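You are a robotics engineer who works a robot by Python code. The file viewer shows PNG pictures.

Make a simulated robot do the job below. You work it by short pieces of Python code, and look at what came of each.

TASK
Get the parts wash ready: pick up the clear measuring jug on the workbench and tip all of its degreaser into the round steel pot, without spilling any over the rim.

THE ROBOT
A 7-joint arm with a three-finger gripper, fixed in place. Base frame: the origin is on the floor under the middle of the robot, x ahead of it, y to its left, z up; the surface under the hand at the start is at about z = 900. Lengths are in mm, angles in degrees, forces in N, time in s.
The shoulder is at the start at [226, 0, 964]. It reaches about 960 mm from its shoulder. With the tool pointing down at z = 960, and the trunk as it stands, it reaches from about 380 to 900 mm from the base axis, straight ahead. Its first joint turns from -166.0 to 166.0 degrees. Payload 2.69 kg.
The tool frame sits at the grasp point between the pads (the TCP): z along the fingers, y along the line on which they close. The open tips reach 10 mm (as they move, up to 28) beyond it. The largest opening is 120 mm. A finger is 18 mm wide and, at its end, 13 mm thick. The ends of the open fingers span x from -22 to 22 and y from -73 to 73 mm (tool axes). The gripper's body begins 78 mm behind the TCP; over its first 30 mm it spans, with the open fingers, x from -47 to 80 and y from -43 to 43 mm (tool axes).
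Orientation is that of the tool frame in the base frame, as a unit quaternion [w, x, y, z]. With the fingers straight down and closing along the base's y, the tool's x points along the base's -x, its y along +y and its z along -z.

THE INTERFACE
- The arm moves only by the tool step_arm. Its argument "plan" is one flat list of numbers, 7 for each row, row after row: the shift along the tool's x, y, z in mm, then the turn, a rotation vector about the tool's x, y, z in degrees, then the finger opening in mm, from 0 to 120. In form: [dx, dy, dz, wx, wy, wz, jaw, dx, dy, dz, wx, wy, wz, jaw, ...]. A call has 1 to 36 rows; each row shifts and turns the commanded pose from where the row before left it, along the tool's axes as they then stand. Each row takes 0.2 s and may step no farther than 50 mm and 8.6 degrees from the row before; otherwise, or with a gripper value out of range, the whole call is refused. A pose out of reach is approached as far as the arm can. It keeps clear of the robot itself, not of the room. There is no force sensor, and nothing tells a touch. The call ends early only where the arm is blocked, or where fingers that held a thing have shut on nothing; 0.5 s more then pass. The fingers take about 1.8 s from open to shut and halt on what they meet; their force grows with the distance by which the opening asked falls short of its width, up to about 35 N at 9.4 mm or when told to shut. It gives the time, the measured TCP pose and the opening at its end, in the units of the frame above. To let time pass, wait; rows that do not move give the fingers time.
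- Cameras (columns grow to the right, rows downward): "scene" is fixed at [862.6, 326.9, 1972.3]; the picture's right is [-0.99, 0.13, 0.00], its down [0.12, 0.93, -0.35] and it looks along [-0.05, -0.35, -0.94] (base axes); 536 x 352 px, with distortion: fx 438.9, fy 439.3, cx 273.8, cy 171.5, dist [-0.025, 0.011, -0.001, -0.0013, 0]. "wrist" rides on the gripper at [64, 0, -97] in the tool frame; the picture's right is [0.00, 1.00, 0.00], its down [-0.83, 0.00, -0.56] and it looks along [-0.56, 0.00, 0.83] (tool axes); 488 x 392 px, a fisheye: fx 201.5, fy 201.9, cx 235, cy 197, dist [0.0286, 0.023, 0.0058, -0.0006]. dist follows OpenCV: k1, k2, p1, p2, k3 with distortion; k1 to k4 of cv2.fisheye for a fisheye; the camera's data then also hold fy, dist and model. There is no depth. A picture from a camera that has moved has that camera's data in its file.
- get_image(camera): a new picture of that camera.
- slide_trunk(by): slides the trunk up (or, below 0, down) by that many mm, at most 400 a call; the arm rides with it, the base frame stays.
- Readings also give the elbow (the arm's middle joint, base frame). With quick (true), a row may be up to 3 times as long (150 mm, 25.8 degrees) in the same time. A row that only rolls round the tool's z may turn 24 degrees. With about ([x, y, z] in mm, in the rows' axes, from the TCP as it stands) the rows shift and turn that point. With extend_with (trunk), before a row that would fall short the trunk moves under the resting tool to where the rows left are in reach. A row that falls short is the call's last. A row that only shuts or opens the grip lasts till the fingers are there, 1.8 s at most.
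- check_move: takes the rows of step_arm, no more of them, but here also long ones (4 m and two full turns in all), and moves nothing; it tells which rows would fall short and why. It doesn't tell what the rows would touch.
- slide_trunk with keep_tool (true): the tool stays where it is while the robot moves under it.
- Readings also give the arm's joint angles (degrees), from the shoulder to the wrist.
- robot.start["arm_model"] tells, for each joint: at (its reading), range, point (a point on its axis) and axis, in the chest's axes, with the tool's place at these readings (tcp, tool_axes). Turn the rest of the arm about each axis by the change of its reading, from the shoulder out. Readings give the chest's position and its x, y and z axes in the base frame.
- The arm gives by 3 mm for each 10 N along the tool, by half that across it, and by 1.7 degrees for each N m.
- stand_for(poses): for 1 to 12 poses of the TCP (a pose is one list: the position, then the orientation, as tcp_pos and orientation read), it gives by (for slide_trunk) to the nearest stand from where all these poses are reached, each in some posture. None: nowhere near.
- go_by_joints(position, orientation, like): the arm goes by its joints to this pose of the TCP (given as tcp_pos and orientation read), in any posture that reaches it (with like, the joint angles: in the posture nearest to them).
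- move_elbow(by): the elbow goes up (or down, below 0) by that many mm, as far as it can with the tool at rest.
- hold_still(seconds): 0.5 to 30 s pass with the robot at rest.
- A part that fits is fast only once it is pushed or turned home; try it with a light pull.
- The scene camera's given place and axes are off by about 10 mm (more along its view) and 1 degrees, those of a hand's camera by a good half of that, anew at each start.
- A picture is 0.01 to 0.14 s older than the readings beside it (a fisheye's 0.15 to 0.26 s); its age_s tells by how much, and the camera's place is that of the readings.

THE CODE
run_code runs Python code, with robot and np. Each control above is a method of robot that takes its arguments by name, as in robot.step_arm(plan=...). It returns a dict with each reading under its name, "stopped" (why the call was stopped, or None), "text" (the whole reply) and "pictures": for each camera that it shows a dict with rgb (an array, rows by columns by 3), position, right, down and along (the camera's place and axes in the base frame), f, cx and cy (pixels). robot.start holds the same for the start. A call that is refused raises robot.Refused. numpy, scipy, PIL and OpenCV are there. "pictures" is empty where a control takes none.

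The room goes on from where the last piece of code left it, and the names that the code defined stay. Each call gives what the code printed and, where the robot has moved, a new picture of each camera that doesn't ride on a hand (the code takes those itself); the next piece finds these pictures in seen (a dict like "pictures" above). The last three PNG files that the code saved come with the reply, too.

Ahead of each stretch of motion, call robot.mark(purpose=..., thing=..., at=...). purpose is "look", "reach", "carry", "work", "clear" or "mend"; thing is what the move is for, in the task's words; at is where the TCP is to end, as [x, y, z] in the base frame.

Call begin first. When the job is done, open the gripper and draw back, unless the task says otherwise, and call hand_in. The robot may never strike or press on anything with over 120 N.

Request:
begin()

```text
The code runs in /workdir/runs/start0.
t: 0.0
tcp_pos: [513.5, 0.5, 1101.8]
orientation: [-0.001, -0.001, 1.0, 0.0]
opening: 120.3
joint angles: [-69.3, 119.1, 44.0, 109.9, 42.2, 115.2, 115.6]
elbow: [355.3, 274.8, 1160.8]
trunk travel left (down, up): [-541.0, 72.0]
chest position: [125.3, -0.3, 963.9]
chest axes: [[1.0, 0.0, 0.0], [0.0, 1.0, 0.0], [0.0, 0.0, 1.0]]
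at 0 s; pictures: scene
```

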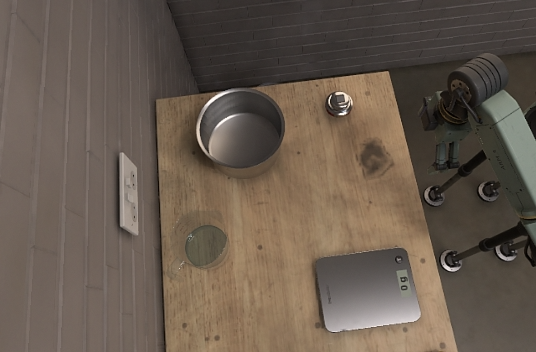

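```python
from PIL import Image
import cv2
print({k:v for k,v in robot.start.items() if k not in('pictures',)})
s=robot.get_image(camera='scene'); w=robot.get_image(camera='wrist')
S=s['pictures']['scene']; W=w['pictures']['wrist']
for P in (S,W): print({k:v for k,v in P.items() if k!='rgb'})
def save(P,name,box=None,k=3):
    im=Image.fromarray(np.asarray(P['rgb']).astype(np.uint8))
    if box: im=im.crop(box)
    im=im.resize((im.width*k,im.height*k),Image.BICUBIC); im.save(name)
save(S,'s.png');save(W,'w.png');save(S,'s2.png',(150,190,260,290),9)
```

```text
{'stopped': None, 'text': 't: 0.0\ntcp_pos: [513.5, 0.5, 1101.8]\norientation: [-0.001, -0.001, 1.0, 0.0]\nopening: 120.3\njoint angles: [-69.3, 119.1, 44.0, 109.9, 42.2, 115.2, 115.6]\nelbow: [355.3, 274.8, 1160.8]\ntrunk travel left (down, up): [-541.0, 72.0]\nchest position: [125.3, -0.3, 963.9]\nchest axes: [[1.0, 0.0, 0.0], [0.0, 1.0, 0.0], [0.0, 0.0, 1.0]]', 't': 0.0, 'tcp_pos': [513.5, 0.5, 1101.8], 'orientation': [-0.001, -0.001, 1.0, 0.0], 'opening': 120.3, 'joint angles': [-69.3, 119.1, 44.0, 109.9, 42.2, 115.2, 115.6], 'elbow': [355.3, 274.8, 1160.8], 'trunk travel left (down, up)': [-541.0, 72.0], 'chest position': [125.3, -0.3, 963.9], 'chest axes': [[1.0, 0.0, 0.0], [0.0, 1.0, 0.0], [0.0, 0.0, 1.0]], 'arm_model': {'at': [-69.33, 119.06, 44.02, 109.9, 42.18, 115.16, 115.59], 'range': [[-164.0, 164.0], [-66.0, 124.0], [-147.0, 147.0], [2.0, 147.0], [-164.0, 164.0], [-115.0, 115.0], [-172.0, 172.0]], 'point': [[100.0, 0.0, 100.0], [100.0, 0.0, 0.0], [133.3, 88.3, 52.5], [229.7, 274.2, 197.0], [291.2, 200.5, 269.7], [386.8, 0.6, 373.9], [386.8, 0.6, 303.9]], 'axis': [[0.0, 0.0, -1.0], [0.9356, -0.3531, 0.0], [0.3086, 0.8179, 0.4857], [0.792, 0.0618, -0.6074], [0.3903, -0.8164, 0.4257], [0.9022, 0.4314,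 0.0003], [0.0005, -0.0005, -1.0]], 'slides': [False, False, False, False, False, False, False], 'tcp': [386.9, 0.5, 138.5], 'tool_axes': [[-1.0, 0.0006, -0.0005], [0.0006, 1.0, -0.0005], [0.0005, -0.0005, -1.0]]}}
{'position': array([ 862.6,  326.9, 1972.3]), 'right': array([-0.9915,  0.1302,  0.    ]), 'down': array([ 0.122 ,  0.929 , -0.3494]), 'along': array([-0.0455, -0.3465, -0.937 ]), 'f': 438.9, 'cx': 273.8, 'cy': 171.5, 'fy': 439.3, 'dist': array([-0.025 ,  0.011 , -0.001 , -0.0013,  0.    ]), 'model': 'radial', 'age_s': 0.048}
{'position': array([4.4960e+02, 3.0000e-01, 1.1988e+03]), 'right': array([-4.9e-03,  1.0e+00, -7.0e-04]), 'down': array([0.8314, 0.0045, 0.5555]), 'along': array([ 0.5555,  0.0021, -0.8316]), 'f': 201.5, 'cx': 235.0, 'cy': 197.0, 'fy': 201.9, 'dist': array([ 0.0286,  0.023 ,  0.0058, -0.0006]), 'model': 'fisheye', 'age_s': 0.203}
at 0 s; pictures: s.png, w.png, s2.png
```

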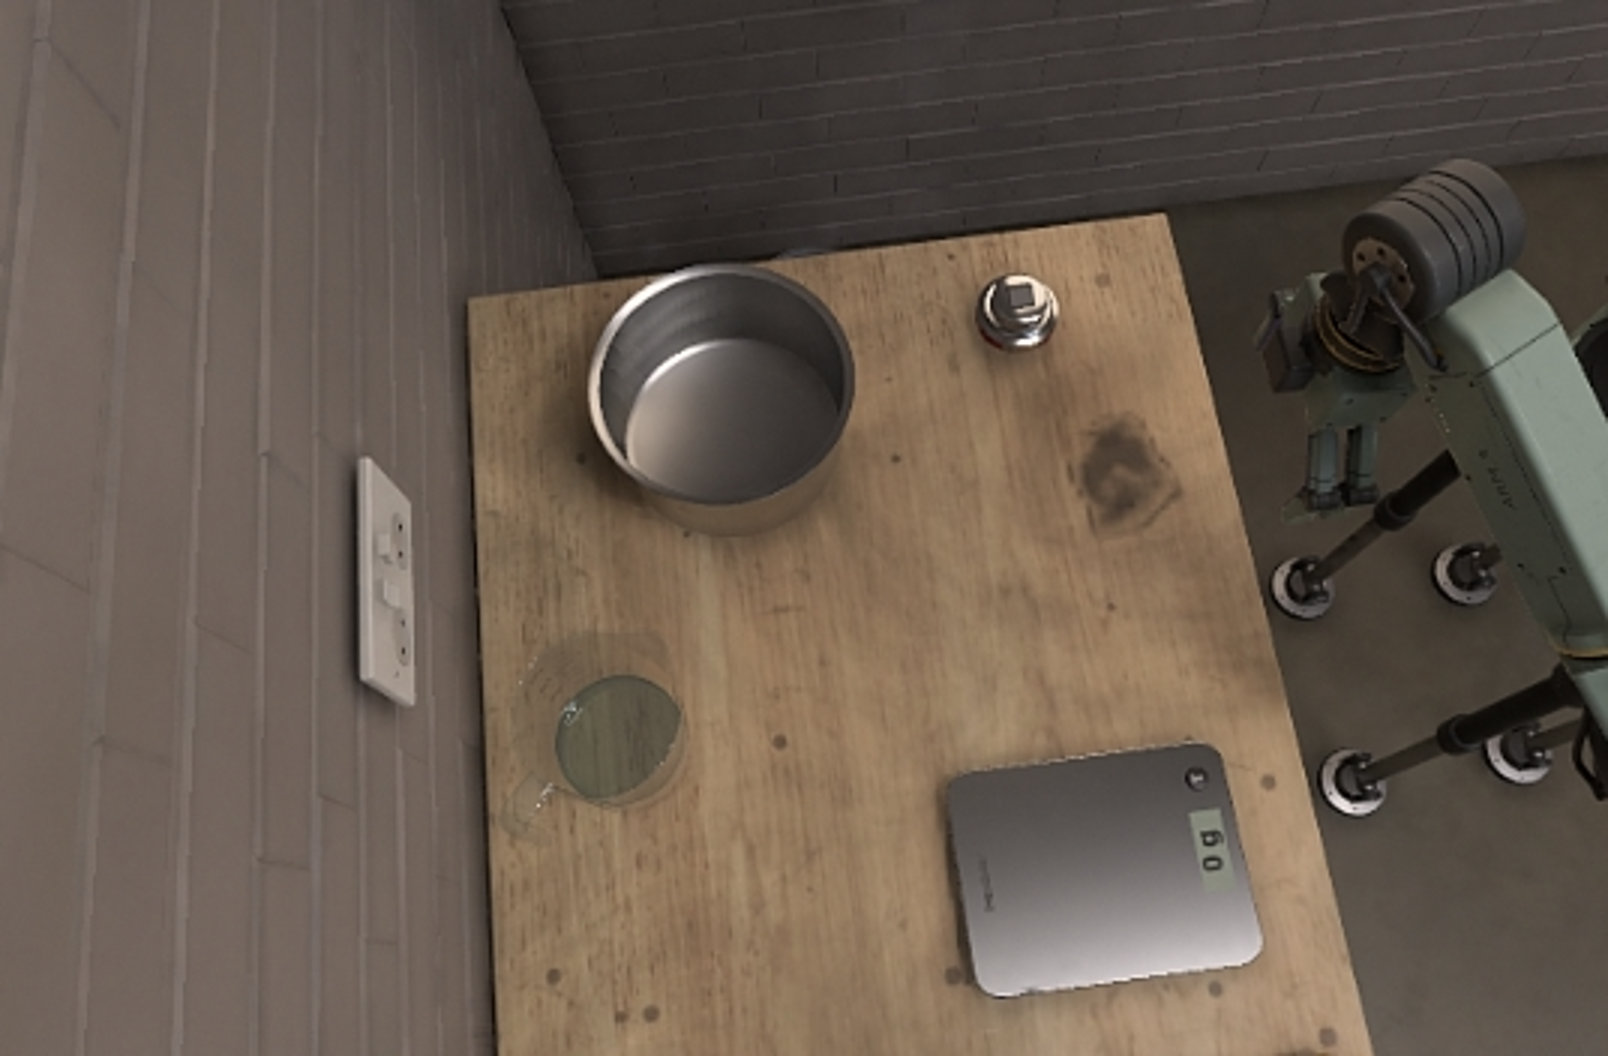

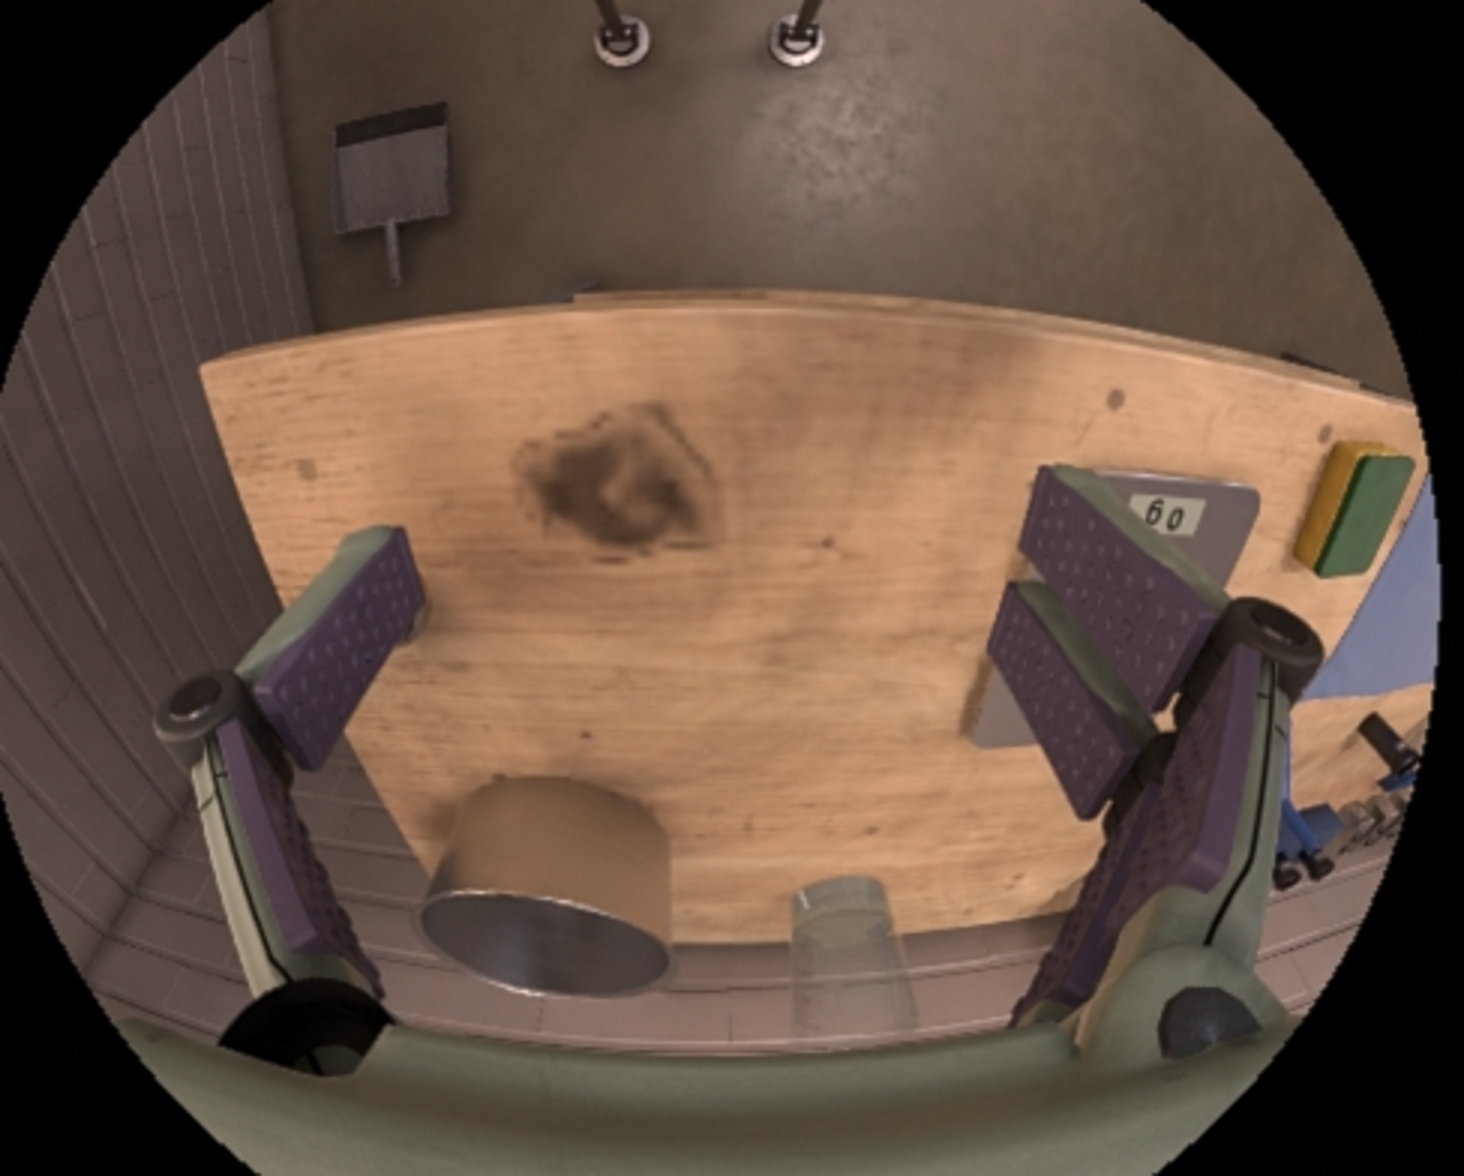

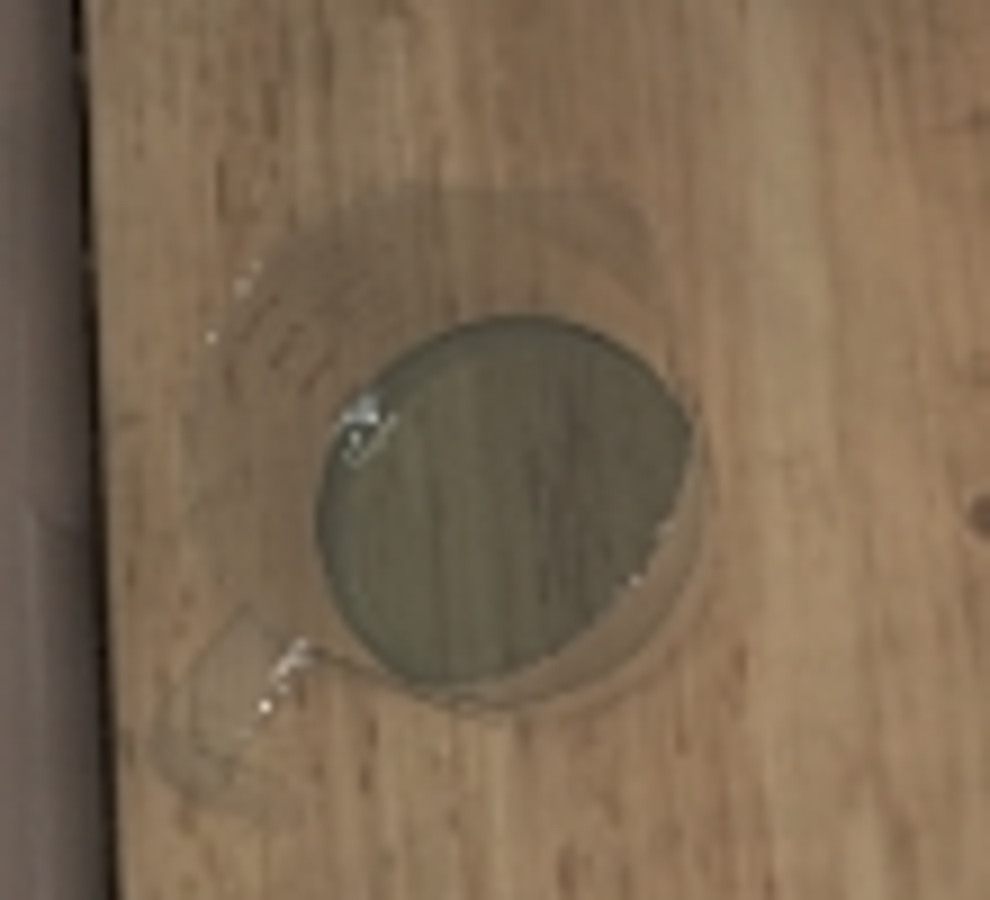

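```python
from scipy.spatial.transform import Rotation as Rot
from scipy.optimize import least_squares
np.set_printoptions(precision=1,suppress=True)
def KM(P): return np.array([[P['f'],0,P['cx']],[0,P['fy'],P['cy']],[0,0,1.]])
def RM(P): return np.array([P['right'],P['down'],P['along']]).T
def ray(P,uv):
    uv=np.array(uv,float).reshape(-1,1,2)
    if P['model']=='fisheye':
        xd=(uv[:,0,0]-P['cx'])/P['f']; yd=(uv[:,0,1]-P['cy'])/P['fy']
        td=np.hypot(xd,yd); t=td.copy(); k=P['dist']
        for i in range(30):
            f=t*(1+k[0]*t**2+k[1]*t**4+k[2]*t**6+k[3]*t**8)-td
            t-=f/(1+3*k[0]*t**2+5*k[1]*t**4+7*k[2]*t**6+9*k[3]*t**8)
        d=np.c_[np.sin(t)*xd/td,np.sin(t)*yd/td,np.cos(t)]
    else:
        n=cv2.undistortPoints(uv,KM(P),np.array(P['dist'])).reshape(-1,2)
        d=np.c_[n,np.ones(len(n))]
    d=d@RM(P).T
    return d/np.linalg.norm(d,axis=1)[:,None]
def onz(P,uv,z):
    d=ray(P,uv); p=np.array(P['position']); return p+d*((z-p[2])/d[:,2])[:,None]
def proj(P,X):
    X=np.array(X,float).reshape(-1,3); c=(X-P['position'])@RM(P)
    if P['model']=='fisheye':
        r=np.hypot(c[:,0],c[:,1]); t=np.arctan2(r,c[:,2]); k=P['dist']
        td=t*(1+k[0]*t**2+k[1]*t**4+k[2]*t**6+k[3]*t**8)
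        return np.c_[P['cx']+P['f']*td*c[:,0]/r,P['cy']+P['fy']*td*c[:,1]/r]
    return cv2.projectPoints(c,np.zeros(3),np.zeros(3),KM(P),np.array(P['dist']))[0].reshape(-1,2)
def tri(obs):
    A=np.zeros((3,3));b=np.zeros(3)
    for P,uv in obs:
        d=ray(P,uv)[0];M=np.eye(3)-np.outer(d,d);A+=M;b+=M@P['position']
    x=np.linalg.solve(A,b)
    return x,[np.linalg.norm(np.cross(x-P['position'],ray(P,uv)[0])) for P,uv in obs]
def px(u,v,k=3,o=(0,0)): return ((u+.5)/k-.5+o[0],(v+.5)/k-.5+o[1])
pairs={'corner':((1166,213),(201,367)),'dot1':((1102,280),(307,469)),'dot2':((1111,606),(827,543)),'dot3':((896,459),(586,735)),'dot4':((1268,781),(1116,399)),'dot5':((780,742),(871,830)),'dot6':((1327,1036),(1325,433))}
for n,(a,b) in pairs.items():
    print(n,tri([(S,px(*a)),(W,px(*b))]),onz(S,px(*a),900),onz(W,px(*b),900))
for n,a in {'backcorner':(469,299),'back2':(497,1050),'front2':(1372,1050),'jugbase':(625,745),'potbot':(730,430),'scale1':(948,780),'scale2':(1220,742),'scale3':(985,997)}.items(): print(n,onz(S,px(*a),900))
print(proj(S,[[513.5,0.5,1101.8],[513.5,60,1092],[513.5,-60,1092]])*3)
# average multiple frames for lower noise
def avg(cam,n=8):
    L=[robot.get_image(camera=cam)['pictures'][cam] for i in range(n)]
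    P=dict(L[0]); P['rgb']=np.mean([l['rgb'] for l in L],0); return P
Sa=avg('scene');Wa=avg('wrist')
print(np.abs(Sa['rgb']-S['rgb']).mean())
def save(P,name,box=None,k=3,stretch=False,pts=None):
    a=np.asarray(P['rgb']).astype(np.float32)
    if not box: box=(0,0,a.shape[1],a.shape[0])
    a=a[box[1]:box[3],box[0]:box[2]]
    if stretch:
        lo,hi=np.percentile(a,1,axis=(0,1)),np.percentile(a,99.5,axis=(0,1)); a=(a-lo)/(hi-lo)*255
    a=cv2.resize(a.astype(np.float32),None,fx=k,fy=k,interpolation=cv2.INTER_CUBIC).clip(0,255).astype(np.uint8)
    if pts is not None:
        for X,col in pts:
            for u,v in proj(P,X):
                cv2.circle(a,(int(round((u-box[0]+.5)*k-.5)),int(round((v-box[1]+.5)*k-.5))),1,col,-1)
    Image.fromarray(a).save(name)
save(Wa,'w2.png',(240,275,330,360),10,True); save(Sa,'s2.png',(160,200,240,290),11,True)
r=Sa['rgb']; Q=dict(Sa); Q['rgb']=np.repeat((r[...,2]/(r[...,0]+1))[...,None],3,2).clip(0.5,0.75)
save(Q,'s3.png',(160,200,240,290),11,True)
```

```text
corner (array([ 476.5, -284.9,  940.8]), [np.float64(21.524924247208705), np.float64(21.524924247208826)]) [[ 445.4 -331.8  900. ]] [[ 490.7 -299.1  900. ]]
dot1 (array([ 543.6, -223.5,  945.5]), [np.float64(17.545952682218577), np.float64(17.545952682218637)]) [[ 521.2 -267.9  900. ]] [[ 562.1 -238.3  900. ]]
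dot2 (array([589.9,  57.6, 947.4]), [np.float64(1.6866816712393011), np.float64(1.6866816712391925)]) [[578.2  43.6 900. ]] [[615.2  70.  900. ]]
dot3 (array([742.6, -87.5, 935. ]), [np.float64(11.207978163296485), np.float64(11.207978163296477)]) [[ 739.1 -113.9  900. ]] [[775.1 -86.  900. ]]
dot4 (array([502.1, 206.7, 940.4]), [np.float64(6.921599048065553), np.float64(6.921599048065449)]) [[481.5 205.6 900. ]] [[516.4 233.3 900. ]]
dot5 (array([868. , 131.8, 925.2]), [np.float64(5.733976434682796), np.float64(5.733976434682827)]) [[870.6 121.7 900. ]] [[902.3 149.  900. ]]
dot6 (array([501.6, 395.8, 929. ]), [np.float64(7.908030120771232), np.float64(7.90803012077125)]) [[483.5 400.8 900. ]] [[514.2 430.9 900. ]]
backcorner [[1107.4 -324.4  900. ]]
back2 [[1111.2  327.1  900. ]]
front2 [[451.9 415.3 900. ]]
jugbase [[996.4 107.7 900. ]]
potbot [[ 881.5 -160.8  900. ]]
scale1 [[739.3 170.2 900. ]]
scale2 [[513.  169.3 900. ]]
scale3 [[737.9 337.8 900. ]]
[[1243.1  456.4]
 [1259.   538.3]
 [1219.5  387.1]]
0.6470623180263455
at 0 s; pictures: w2.png, s2.png, s3.png
```

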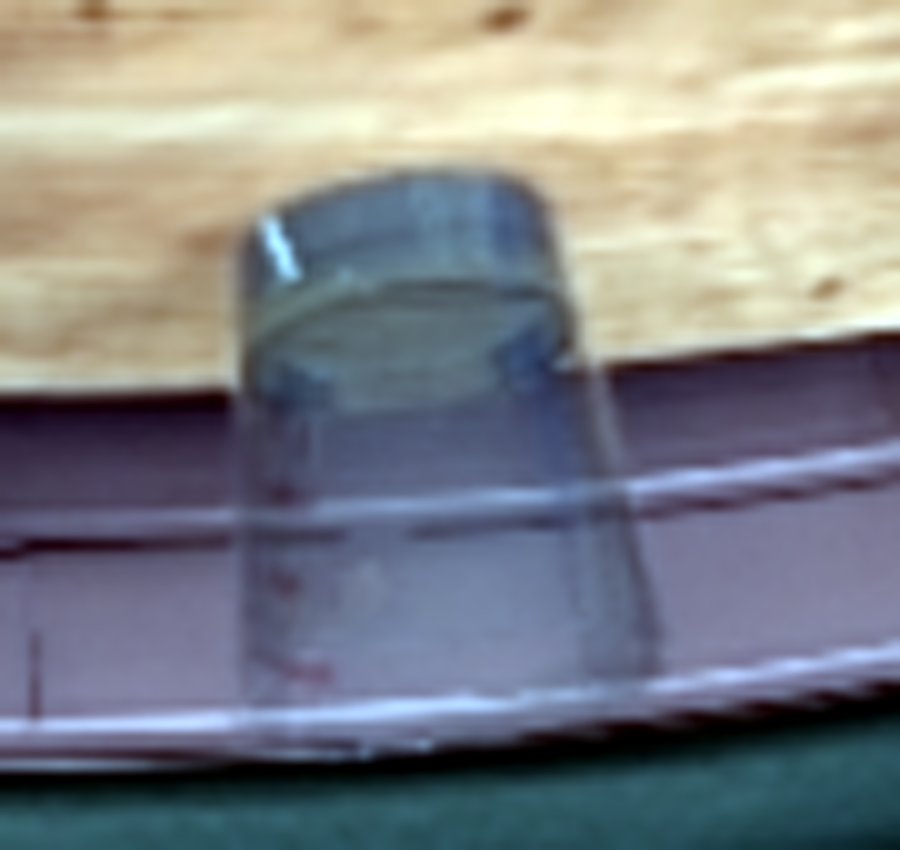

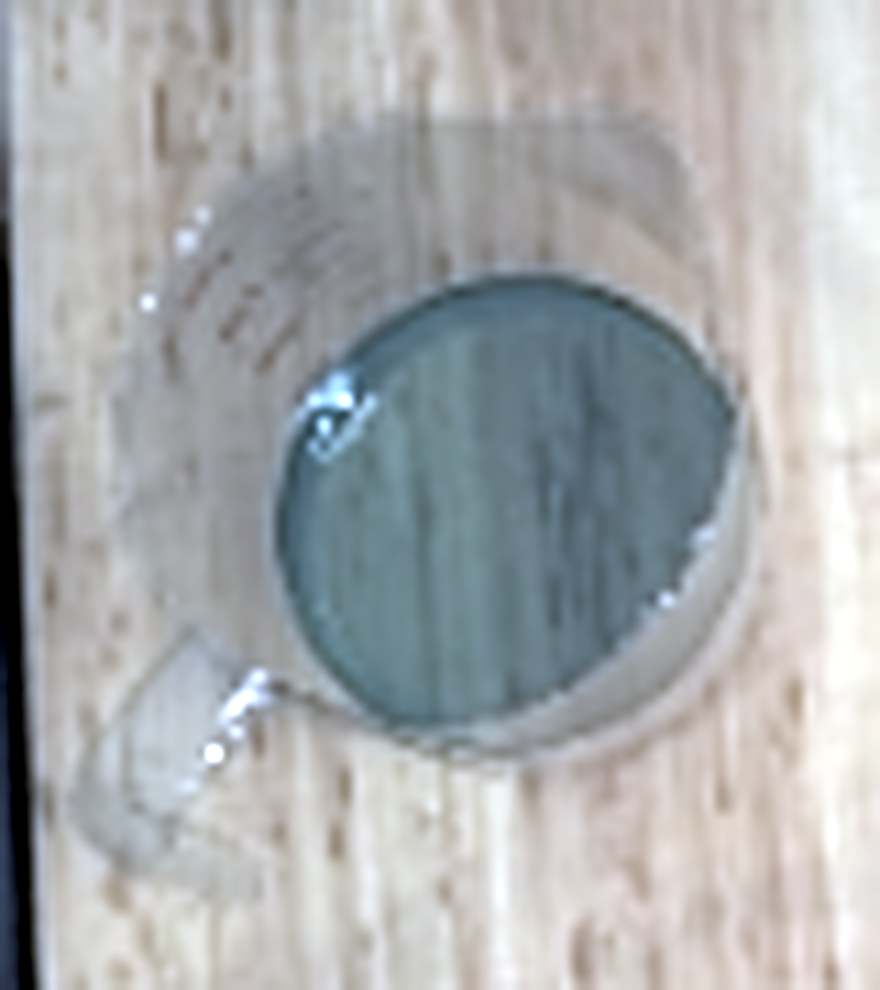

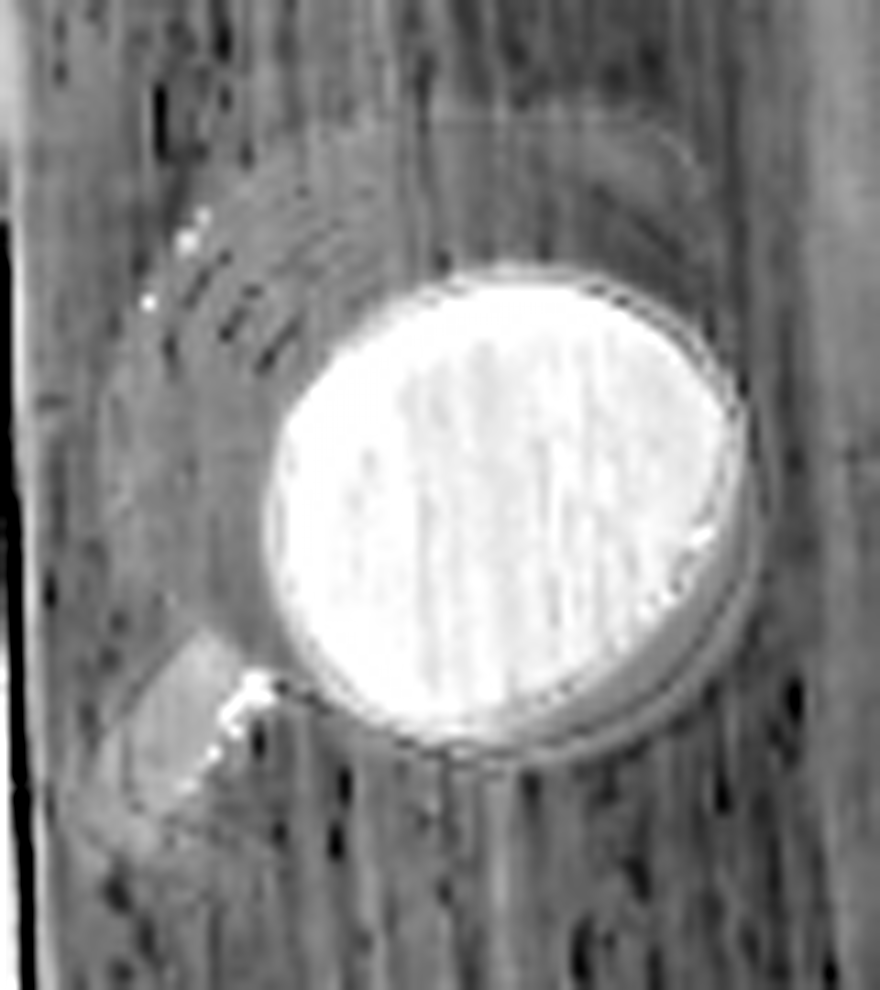

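```python
def ortho(P,z=900,x=(440,1160),y=(-360,460),res=1.0):
    xs=np.arange(x[1],x[0],-res); ys=np.arange(y[1],y[0],-res)
    X,Y=np.meshgrid(xs,ys,indexing='ij')
    uv=proj(P,np.c_[X.ravel(),Y.ravel(),np.full(X.size,z)]).reshape(*X.shape,2).astype(np.float32)
    return cv2.remap(np.asarray(P['rgb']).astype(np.float32),uv[...,0],uv[...,1],cv2.INTER_CUBIC)
def adj(P,p):
    Q=dict(P); R=RM(P); U,_,V=np.linalg.svd(R); R=U@V
    R2=R@Rot.from_rotvec(np.radians(p[3:6])).as_matrix()
    Q['position']=np.array(P['position'])+R@p[:3]; Q['right'],Q['down'],Q['along']=R2.T
    return Q
def darkspot(P,uv,r=3):
    g=np.asarray(P['rgb']).astype(np.float32).mean(2)
    u,v=int(round(uv[0])),int(round(uv[1]))
    d=cv2.GaussianBlur(g,(0,0),1.0)-cv2.GaussianBlur(g,(0,0),3)
    a=cv2.resize(d[v-r:v+r+1,u-r:u+r+1],None,fx=10,fy=10,interpolation=cv2.INTER_CUBIC)
    j,i=np.unravel_index(a.argmin(),a.shape)
    return (u-r+(i+.5)/10-.5,v-r+(j+.5)/10-.5)
obs={}
for n,(a,b) in pairs.items():
    a=px(*a);b=px(*b)
    if n!='corner': a2=darkspot(Sa,a);b2=darkspot(Wa,b); print(n,np.array(a2)-a,np.array(b2)-b); a,b=a2,b2
    obs[n]=(a,b)
def res(p):
    s_=adj(S,p[:6]);w_=adj(W,p[6:12]);z=900+p[12];r=[]
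    for n,(a,b) in obs.items():
        r+=list((proj(s_,onz(w_,b,z))[0]-a)/0.7)
    r+=list(p[:3]/[10,10,15])+list(p[3:6]/1)+list(p[6:9]/5)+list(p[9:12]/.55)+[p[12]/5]
    return np.array(r)
o=least_squares(res,np.zeros(13));print(o.x,o.fun)
S1=adj(Sa,o.x[:6]);W1=adj(Wa,o.x[6:12])
Image.fromarray(np.hstack([ortho(S1)*1.3,ortho(W1)]).clip(0,255).astype(np.uint8)).save('o.png')
tp=np.array([513.5,0.5,1101.8])
tips=np.array([[x,y,-10] for x,y in [(22,60),(4,60),(-4,60),(-22,60),(22,73),(-22,73),(9,-60),(-9,-60),(9,-73),(-9,-73)]])+tp
save(S1,'s2.png',(400,80,500,190),9,True,[(tips,(255,0,0))])
save(W1,'w2.png',None,3,False,[(tips,(255,0,0))])
print(proj(W,tips)*3+1)
```

```text
dot1 [-0.6 -0.2] [0.5 1.8]
dot2 [-0.2  0.1] [ 0.  -0.1]
dot3 [-0.2 -0.2] [-0.2 -0.1]
dot4 [0.2 0.4] [-0.2 -0.3]
dot5 [-0.  -0.2] [0.1 0. ]
dot6 [-0.6 -0.9] [ 0.1 -0.6]
[-4.3  1.6 -2.1 -1.2 -1.3 -0.3 -0.3 -2.2  1.2 -0.5 -0.6 -0.2  2.2] [ 0.   0.3 -0.4 -0.1 -0.   0.2  0.  -0.5 -0.7  0.   0.3 -0.2  0.6  0.3
 -0.4  0.2 -0.1 -1.2 -1.3 -0.3 -0.1 -0.4  0.2 -0.9 -1.  -0.3  0.4]
[[ 956.1  643.3]
 [ 974.6  579.8]
 [ 983.   548.7]
 [1001.9  471.9]
 [1003.6  642.4]
 [1055.2  475.8]
 [ 441.5  596. ]
 [ 423.3  525.6]
 [ 392.2  595.6]
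 [ 371.6  527.2]]
at 0 s; pictures: o.png, s2.png, w2.png
```

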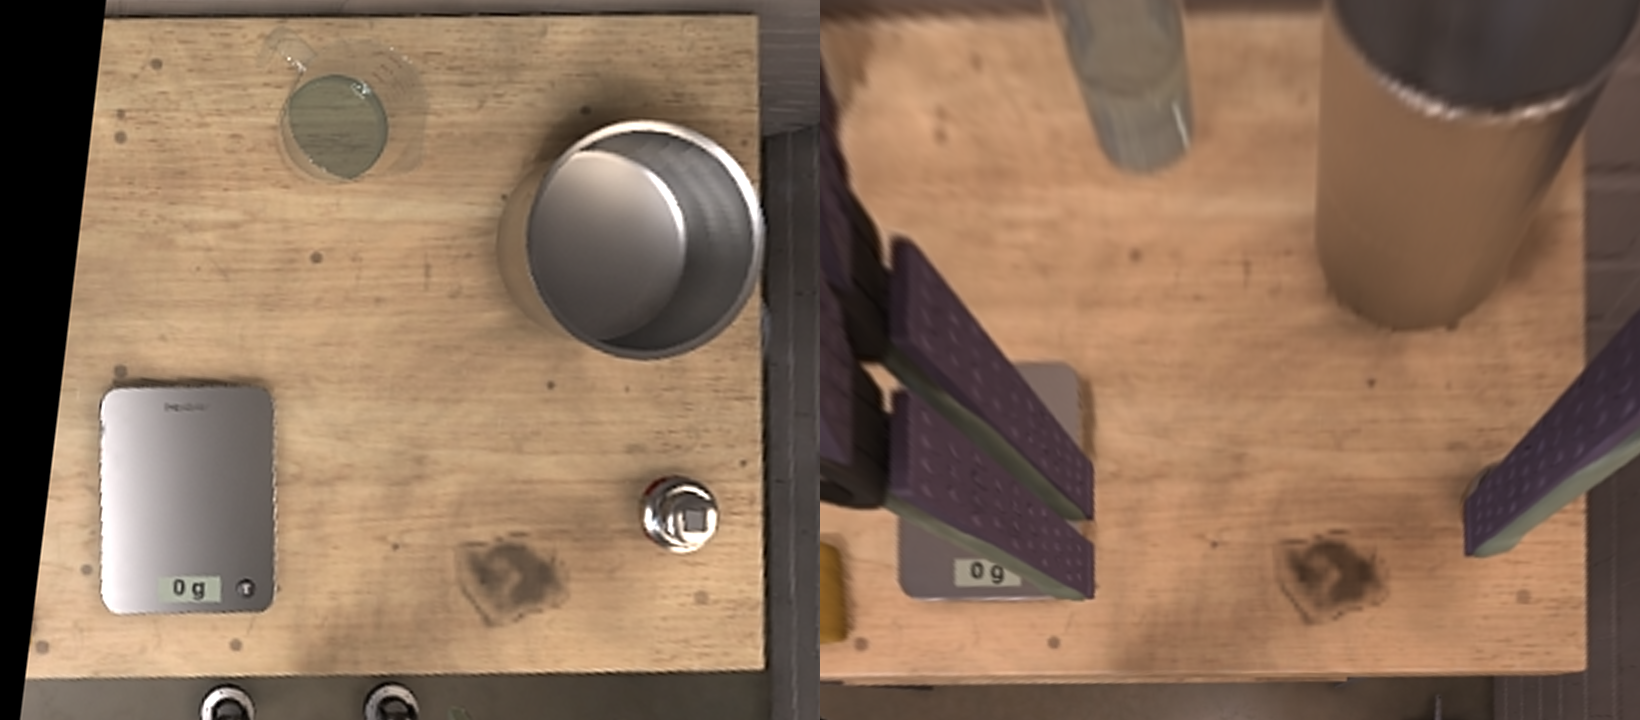

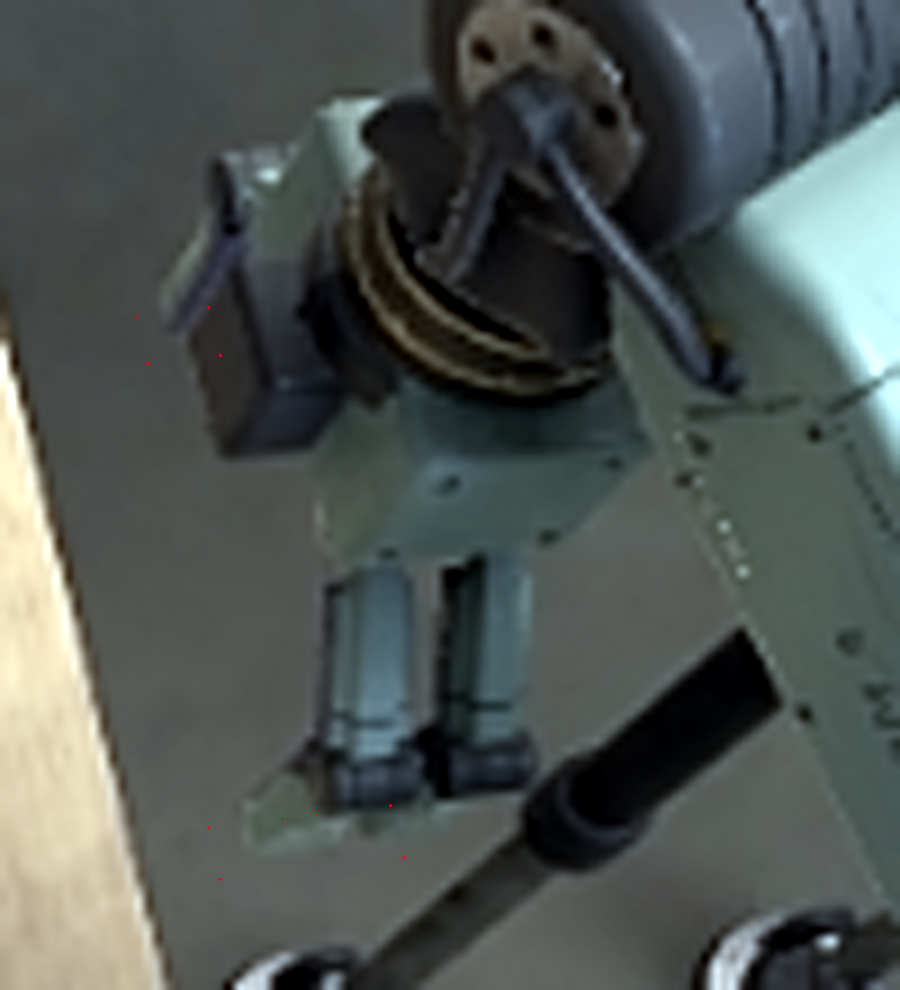

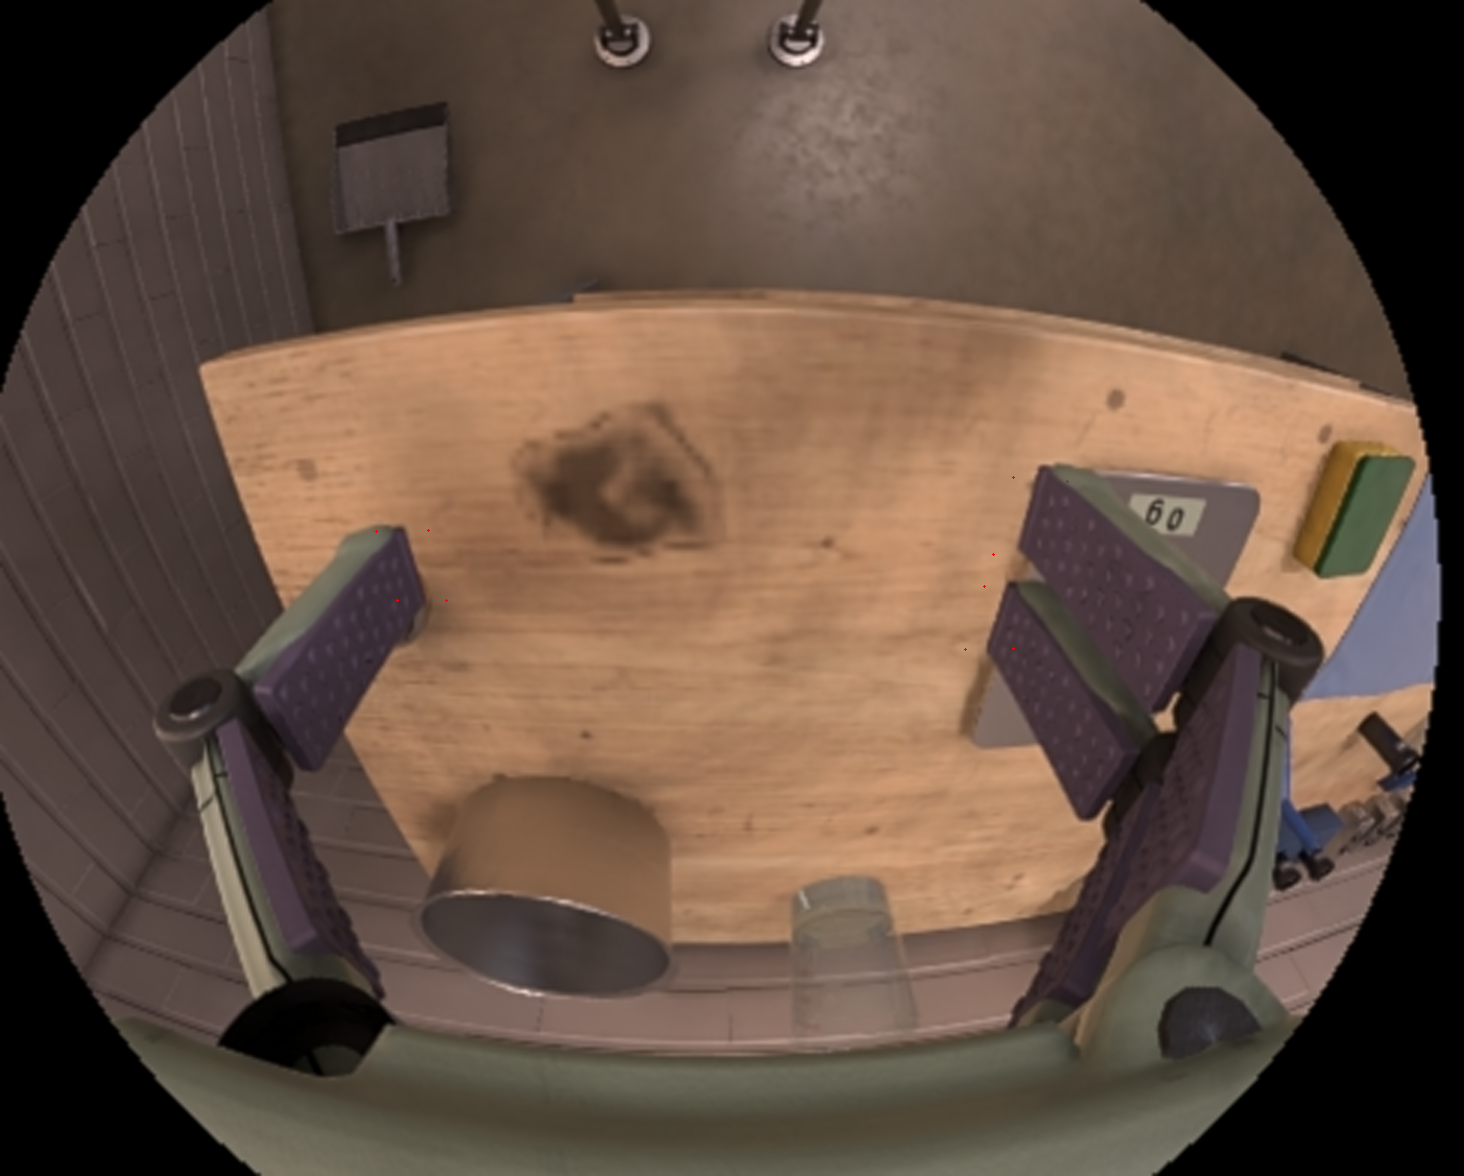

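```python
def circ(c,r,z,n=360):
    a=np.linspace(0,2*np.pi,n,endpoint=False); return np.c_[c[0]+r*np.cos(a),c[1]+r*np.sin(a),np.full(n,z)]
def dcurve(P,X,uvs):
    q=proj(P,X); out=[]
    a=q;b=np.roll(q,-1,0);d=b-a
    for u in uvs:
        t=np.clip(((u-a)*d).sum(1)/((d*d).sum(1)+1e-12),0,1); e=u-(a+t[:,None]*d); n=np.linalg.norm(e,axis=1); i=n.argmin()
        out.append(n[i]*np.sign(d[i,0]*e[i,1]-d[i,1]*e[i,0]))
    return np.array(out)
def P_(L,k=3,o=(0,0)): return np.array([px(u,v,k,o) for u,v in L])
potS=P_([(588,390),(600,337),(650,283),(725,263),(800,285),(843,330),(855,380),(838,443),(790,487),(720,505),(650,487),(603,440)])
potW=P_([(416,915),(440,893),(490,890),(560,900),(620,918),(660,942),(675,968),(650,991),(590,997),(520,990),(460,968),(428,942)])
f=lambda p:np.r_[dcurve(S1,circ(p[:2],p[2],p[3]),potS),dcurve(W1,circ(p[:2],p[2],p[3]),potW)]
op=least_squares(f,[915,-130,105,1020]);print('pot',op.x,op.fun)
rimS=P_([(112,450),(125,350),(150,290),(200,205),(280,148),(370,118),(130,555),(190,635),(280,690),(370,720),(500,715),(600,665),(670,598),(708,535),(738,430)],11,(160,200))
liqS=P_([(275,530),(295,430),(370,335),(450,285),(530,270),(620,290),(700,350),(750,480),(745,560),(700,660),(620,725),(520,755),(400,735),(320,660)],11,(160,200))
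liqW=P_([(250,350),(290,315),(350,292),(430,282),(510,287),(565,305),(575,325)],10,(240,275))
f=lambda p:np.r_[dcurve(S1,circ(p[:2],p[2],p[3]),liqS),dcurve(W1,circ(p[:2],p[2],p[3]),liqW)]
ol=least_squares(f,[1025,130,50,940]);print('liq',ol.x,ol.fun)
for z in (1030,1040,1050,1060,1070,1080):
    f=lambda p:dcurve(S1,circ(p[:2],p[2],z),rimS)
    o2=least_squares(f,[1025,130,60]);print(z,o2.x,np.abs(o2.fun).max())
baseW=P_([(245,230),(290,203),(350,180),(430,168),(500,172),(540,190)],10,(240,275))
print(onz(W1,baseW,902))
baseS=P_([(767,500),(755,600),(700,690),(620,745),(500,772),(420,758)],11,(160,200))
print(onz(S1,baseS,902))
print(onz(S1,P_([(670,135),(200,630),(270,685),(110,730),(180,800),(75,800),(130,870)],11,(160,200)),1055))
```

```text
pot [ 913.9 -128.7  105.9 1016.5] [ 0.5  0.6  0.6  0.2 -0.1  0.4  0.3  0.8  0.4 -0.1 -0.3 -0.2 -1.5  0.3
  0.2  0.1 -0.1 -0.9 -0.7  0.3 -0.3  0.3  0.2 -1.1]
liq [1025.5  133.9   51.5  943.4] [-0.  -0.1 -0.4  0.1  0.3  0.2  0.1 -0.3 -0.1  0.3  0.2  0.2  0.4 -0.2
 -0.3  0.3  0.4 -0.  -0.4 -0.3 -0.6]
1030 [1028.3  128.2   62.1] 0.7162750829688451
1040 [1026.6  130.3   61.4] 0.7162750841357522
1050 [1024.9  132.5   60.8] 0.7162750926332513
1060 [1023.1  134.6   60.1] 0.7162750868762375
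1070 [1021.4  136.7   59.4] 0.7162750818483713
1080 [1019.7  138.8   58.8] 0.7162750847905026
[[1017.2   86.3  902. ]
 [1000.4   98.   902. ]
 [ 987.3  114.3  902. ]
 [ 982.2  137.6  902. ]
 [ 987.2  159.9  902. ]
 [1000.4  175.3  902. ]]
[[ 975.6  130.8  902. ]
 [ 980.1  152.5  902. ]
 [ 993.8  170.8  902. ]
 [1012.2  180.6  902. ]
 [1038.9  183.3  902. ]
 [1056.2  178.2  902. ]]
[[ 972.9   85.3 1055. ]
 [1069.4  170.7 1055. ]
 [1056.6  182.7 1055. ]
 [1087.2  187.5 1055. ]
 [1074.6  202.1 1055. ]
 [1094.3  199.7 1055. ]
 [1084.6  213.9 1055. ]]
at 0 s; pictures: none, as the robot has not moved
```

```python
AM=robot.start['arm_model']; q0=np.array(AM['at']); AX=np.array(AM['axis']); AX/=np.linalg.norm(AX,axis=1)[:,None]; PT=np.array(AM['point']); RG=np.array(AM['range'])
def fk(q,chest=(125.3,-0.3,963.9)):
    R=np.eye(3);t=np.zeros(3);pts=[];axs=[]
    for i in range(7):
        pts.append(R@PT[i]+t+chest);axs.append(R@AX[i])
        Ri=Rot.from_rotvec(AX[i]*np.radians(q[i]-q0[i])).as_matrix()
        t=t+R@(PT[i]-Ri@PT[i]);R=R@Ri
    return R@np.array(AM['tcp'])+t+chest,R@np.array(AM['tool_axes']).T,np.array(pts),np.array(axs)
def ik(p,R,qs,chest=(125.3,-0.3,963.9),w=0.02):
    def f(q):
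        a,B,_,_=fk(q,chest); return np.r_[a-p,np.degrees(Rot.from_matrix(B@R.T).as_rotvec())*5,(q-qs)*w]
    o=least_squares(f,np.clip(qs,RG[:,0]+.01,RG[:,1]-.01),bounds=(RG[:,0],RG[:,1])); return o.x,np.linalg.norm(o.fun[:6])
def Rtool(head,pitch,up=True):
    h,p=np.radians([head,pitch]); z=np.array([np.cos(h)*np.cos(p),np.sin(h)*np.cos(p),-np.sin(p)])
    y=np.array([np.sin(h),-np.cos(h),0])*(1 if up else -1); return np.c_[np.cross(y,z),y,z]
def pose(r):
    q=r['orientation']; return np.array(r['tcp_pos'],float),Rot.from_quat([q[1],q[2],q[3],q[0]]).as_matrix()
p0,R0=pose(robot.start)
J=np.array([1026,133,902.]);POT=np.array([914,-129,1016.5])
for up in (True,False):
  for head in (-45,-35):
    Rg=Rtool(head,8,up); pg=J+[0,0,55]
    rv=Rot.from_matrix(Rg@R0.T).as_rotvec(); print('up',up,'head',head,'angle',np.degrees(np.linalg.norm(rv)),rv/np.linalg.norm(rv))
    q=q0.copy(); ch=(125.3,-0.3,963.9)
    pp=pg-Rg[:,2]*130+[0,0,20]
    for s_ in np.linspace(0,1,21)[1:]:
        q,e=ik(p0+(pp-p0)*s_,Rot.from_rotvec(rv*s_).as_matrix()@R0,q,ch)
        if round(s_*20)%4==0: print('  ',round(s_,2),q,round(e,1),fk(q,ch)[2][3])
    q,e=ik(pg,Rg,q,ch);print('  grasp',q,round(e,1),fk(q,ch)[2][[3,5]].ravel())
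```

```text
up True head -45 angle 146.31247816461044 [-0.6  0.3  0.7]
   0.2 [-70.4 110.8  55.   97.   43.  108.4 110. ] 0.0 [ 362.9  300.2 1110.8]
   0.4 [-69.2 103.3  62.2  82.9  41.3 100.7 102.4] 0.0 [ 377.3  312.6 1062.9]
   0.6 [-67.   96.4  66.1  70.1  38.7  90.6  93. ] 0.0 [ 394.2  314.9 1018.1]
   0.8 [-64.4  90.3  68.   60.7  36.2  76.6  81.6] 0.0 [410.3 310.1 978.9]
   1.0 [-61.   85.9  69.6  54.4  34.4  58.2  68.1] 0.0 [428.6 298.5 950.5]
  grasp [-43.2  85.4  70.   38.6  35.   54.3  73.3] 0.0 [510.1 222.  947.1 861.2 297.8 989.8]
up True head -35 angle 153.65749257770102 [-0.6  0.2  0.7]
   0.2 [-71.7 110.4  54.   98.9  43.1 106.4 108.3] 0.0 [ 355.9  304.3 1108.9]
   0.4 [-72.4 102.3  60.6  88.4  42.1  95.6  99. ] 0.0 [ 359.7  322.3 1057.2]
   0.6 [-72.6  94.6  65.   80.9  40.9  81.2  87.5] 0.0 [ 363.   331.3 1007.4]
   0.8 [-72.3  88.2  68.7  77.4  40.6  62.1  73.4] 0.0 [366.  332.9 965.6]
   1.0 [-70.5  85.8  74.6  75.6  41.2  38.1  55.2] 0.0 [377.4 327.4 946.8]
  grasp [-51.1  84.3  74.6  57.1  42.1  35.5  60.8] 0.0 [477.3 257.8 937.5 835.1 266.7 989.8]
up False head -45 angle 91.7278032613659 [-0.3 -0.8 -0.4]
   0.2 [-70.5 107.1  44.3 110.4  61.7 108.2 132.9] 0.0 [ 360.8  308.9 1093.8]
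   0.4 [-71.6  94.6  45.8 108.6  76.7  97.  151.9] 0.0 [ 362.2  330.2 1017.3]
   0.6 [-66.1  78.7  41.7 102.   90.   89.4 172. ] 4.3 [391.7 317.7 919. ]
   0.8 [-75.4  83.6  61.5 102.7  90.   53.4 172. ] 82.4 [345.7 339.9 940.3]
   1.0 [-56.2 114.  129.8  54.4 137.7 -60.2 101.4] 0.0 [ 435.8  265.5 1089.9]
  grasp [-39.4 105.3 131.8  38.6 139.2 -55.3  98.2] 0.0 [ 515.   203.8 1036.3  861.1  297.8  989.8]
up False head -35 angle 88.0682464112651 [-0.3 -0.9 -0.3]
   0.2 [-70.8 108.3  44.4 111.3  61.8 107.9 130.7] 0.0 [ 358.3  306.9 1100.9]
   0.4 [-72.5  96.6  46.4 111.6  78.   96.2 146.6] 0.0 [ 356.4  330.4 1029.3]
   0.6 [-72.3  84.2  48.7 107.7  89.4  81.8 164.5] 0.0 [360.1 335.  950.5]
   0.8 [-78.   86.1  64.3 104.3  90.   50.  172. ] 39.5 [331.5 345.3 954.5]
   1.0 [-77.3  99.6  91.4  97.5  90.    3.  172. ] 87.2 [ 337.5  338.4 1023. ]
  grasp [-44.5 112.4 132.   57.1 126.2 -38.6 109.3] 0.0 [ 487.5  220.5 1079.1  835.   266.7  989.8]
at 0 s; pictures: none, as the robot has not moved
```

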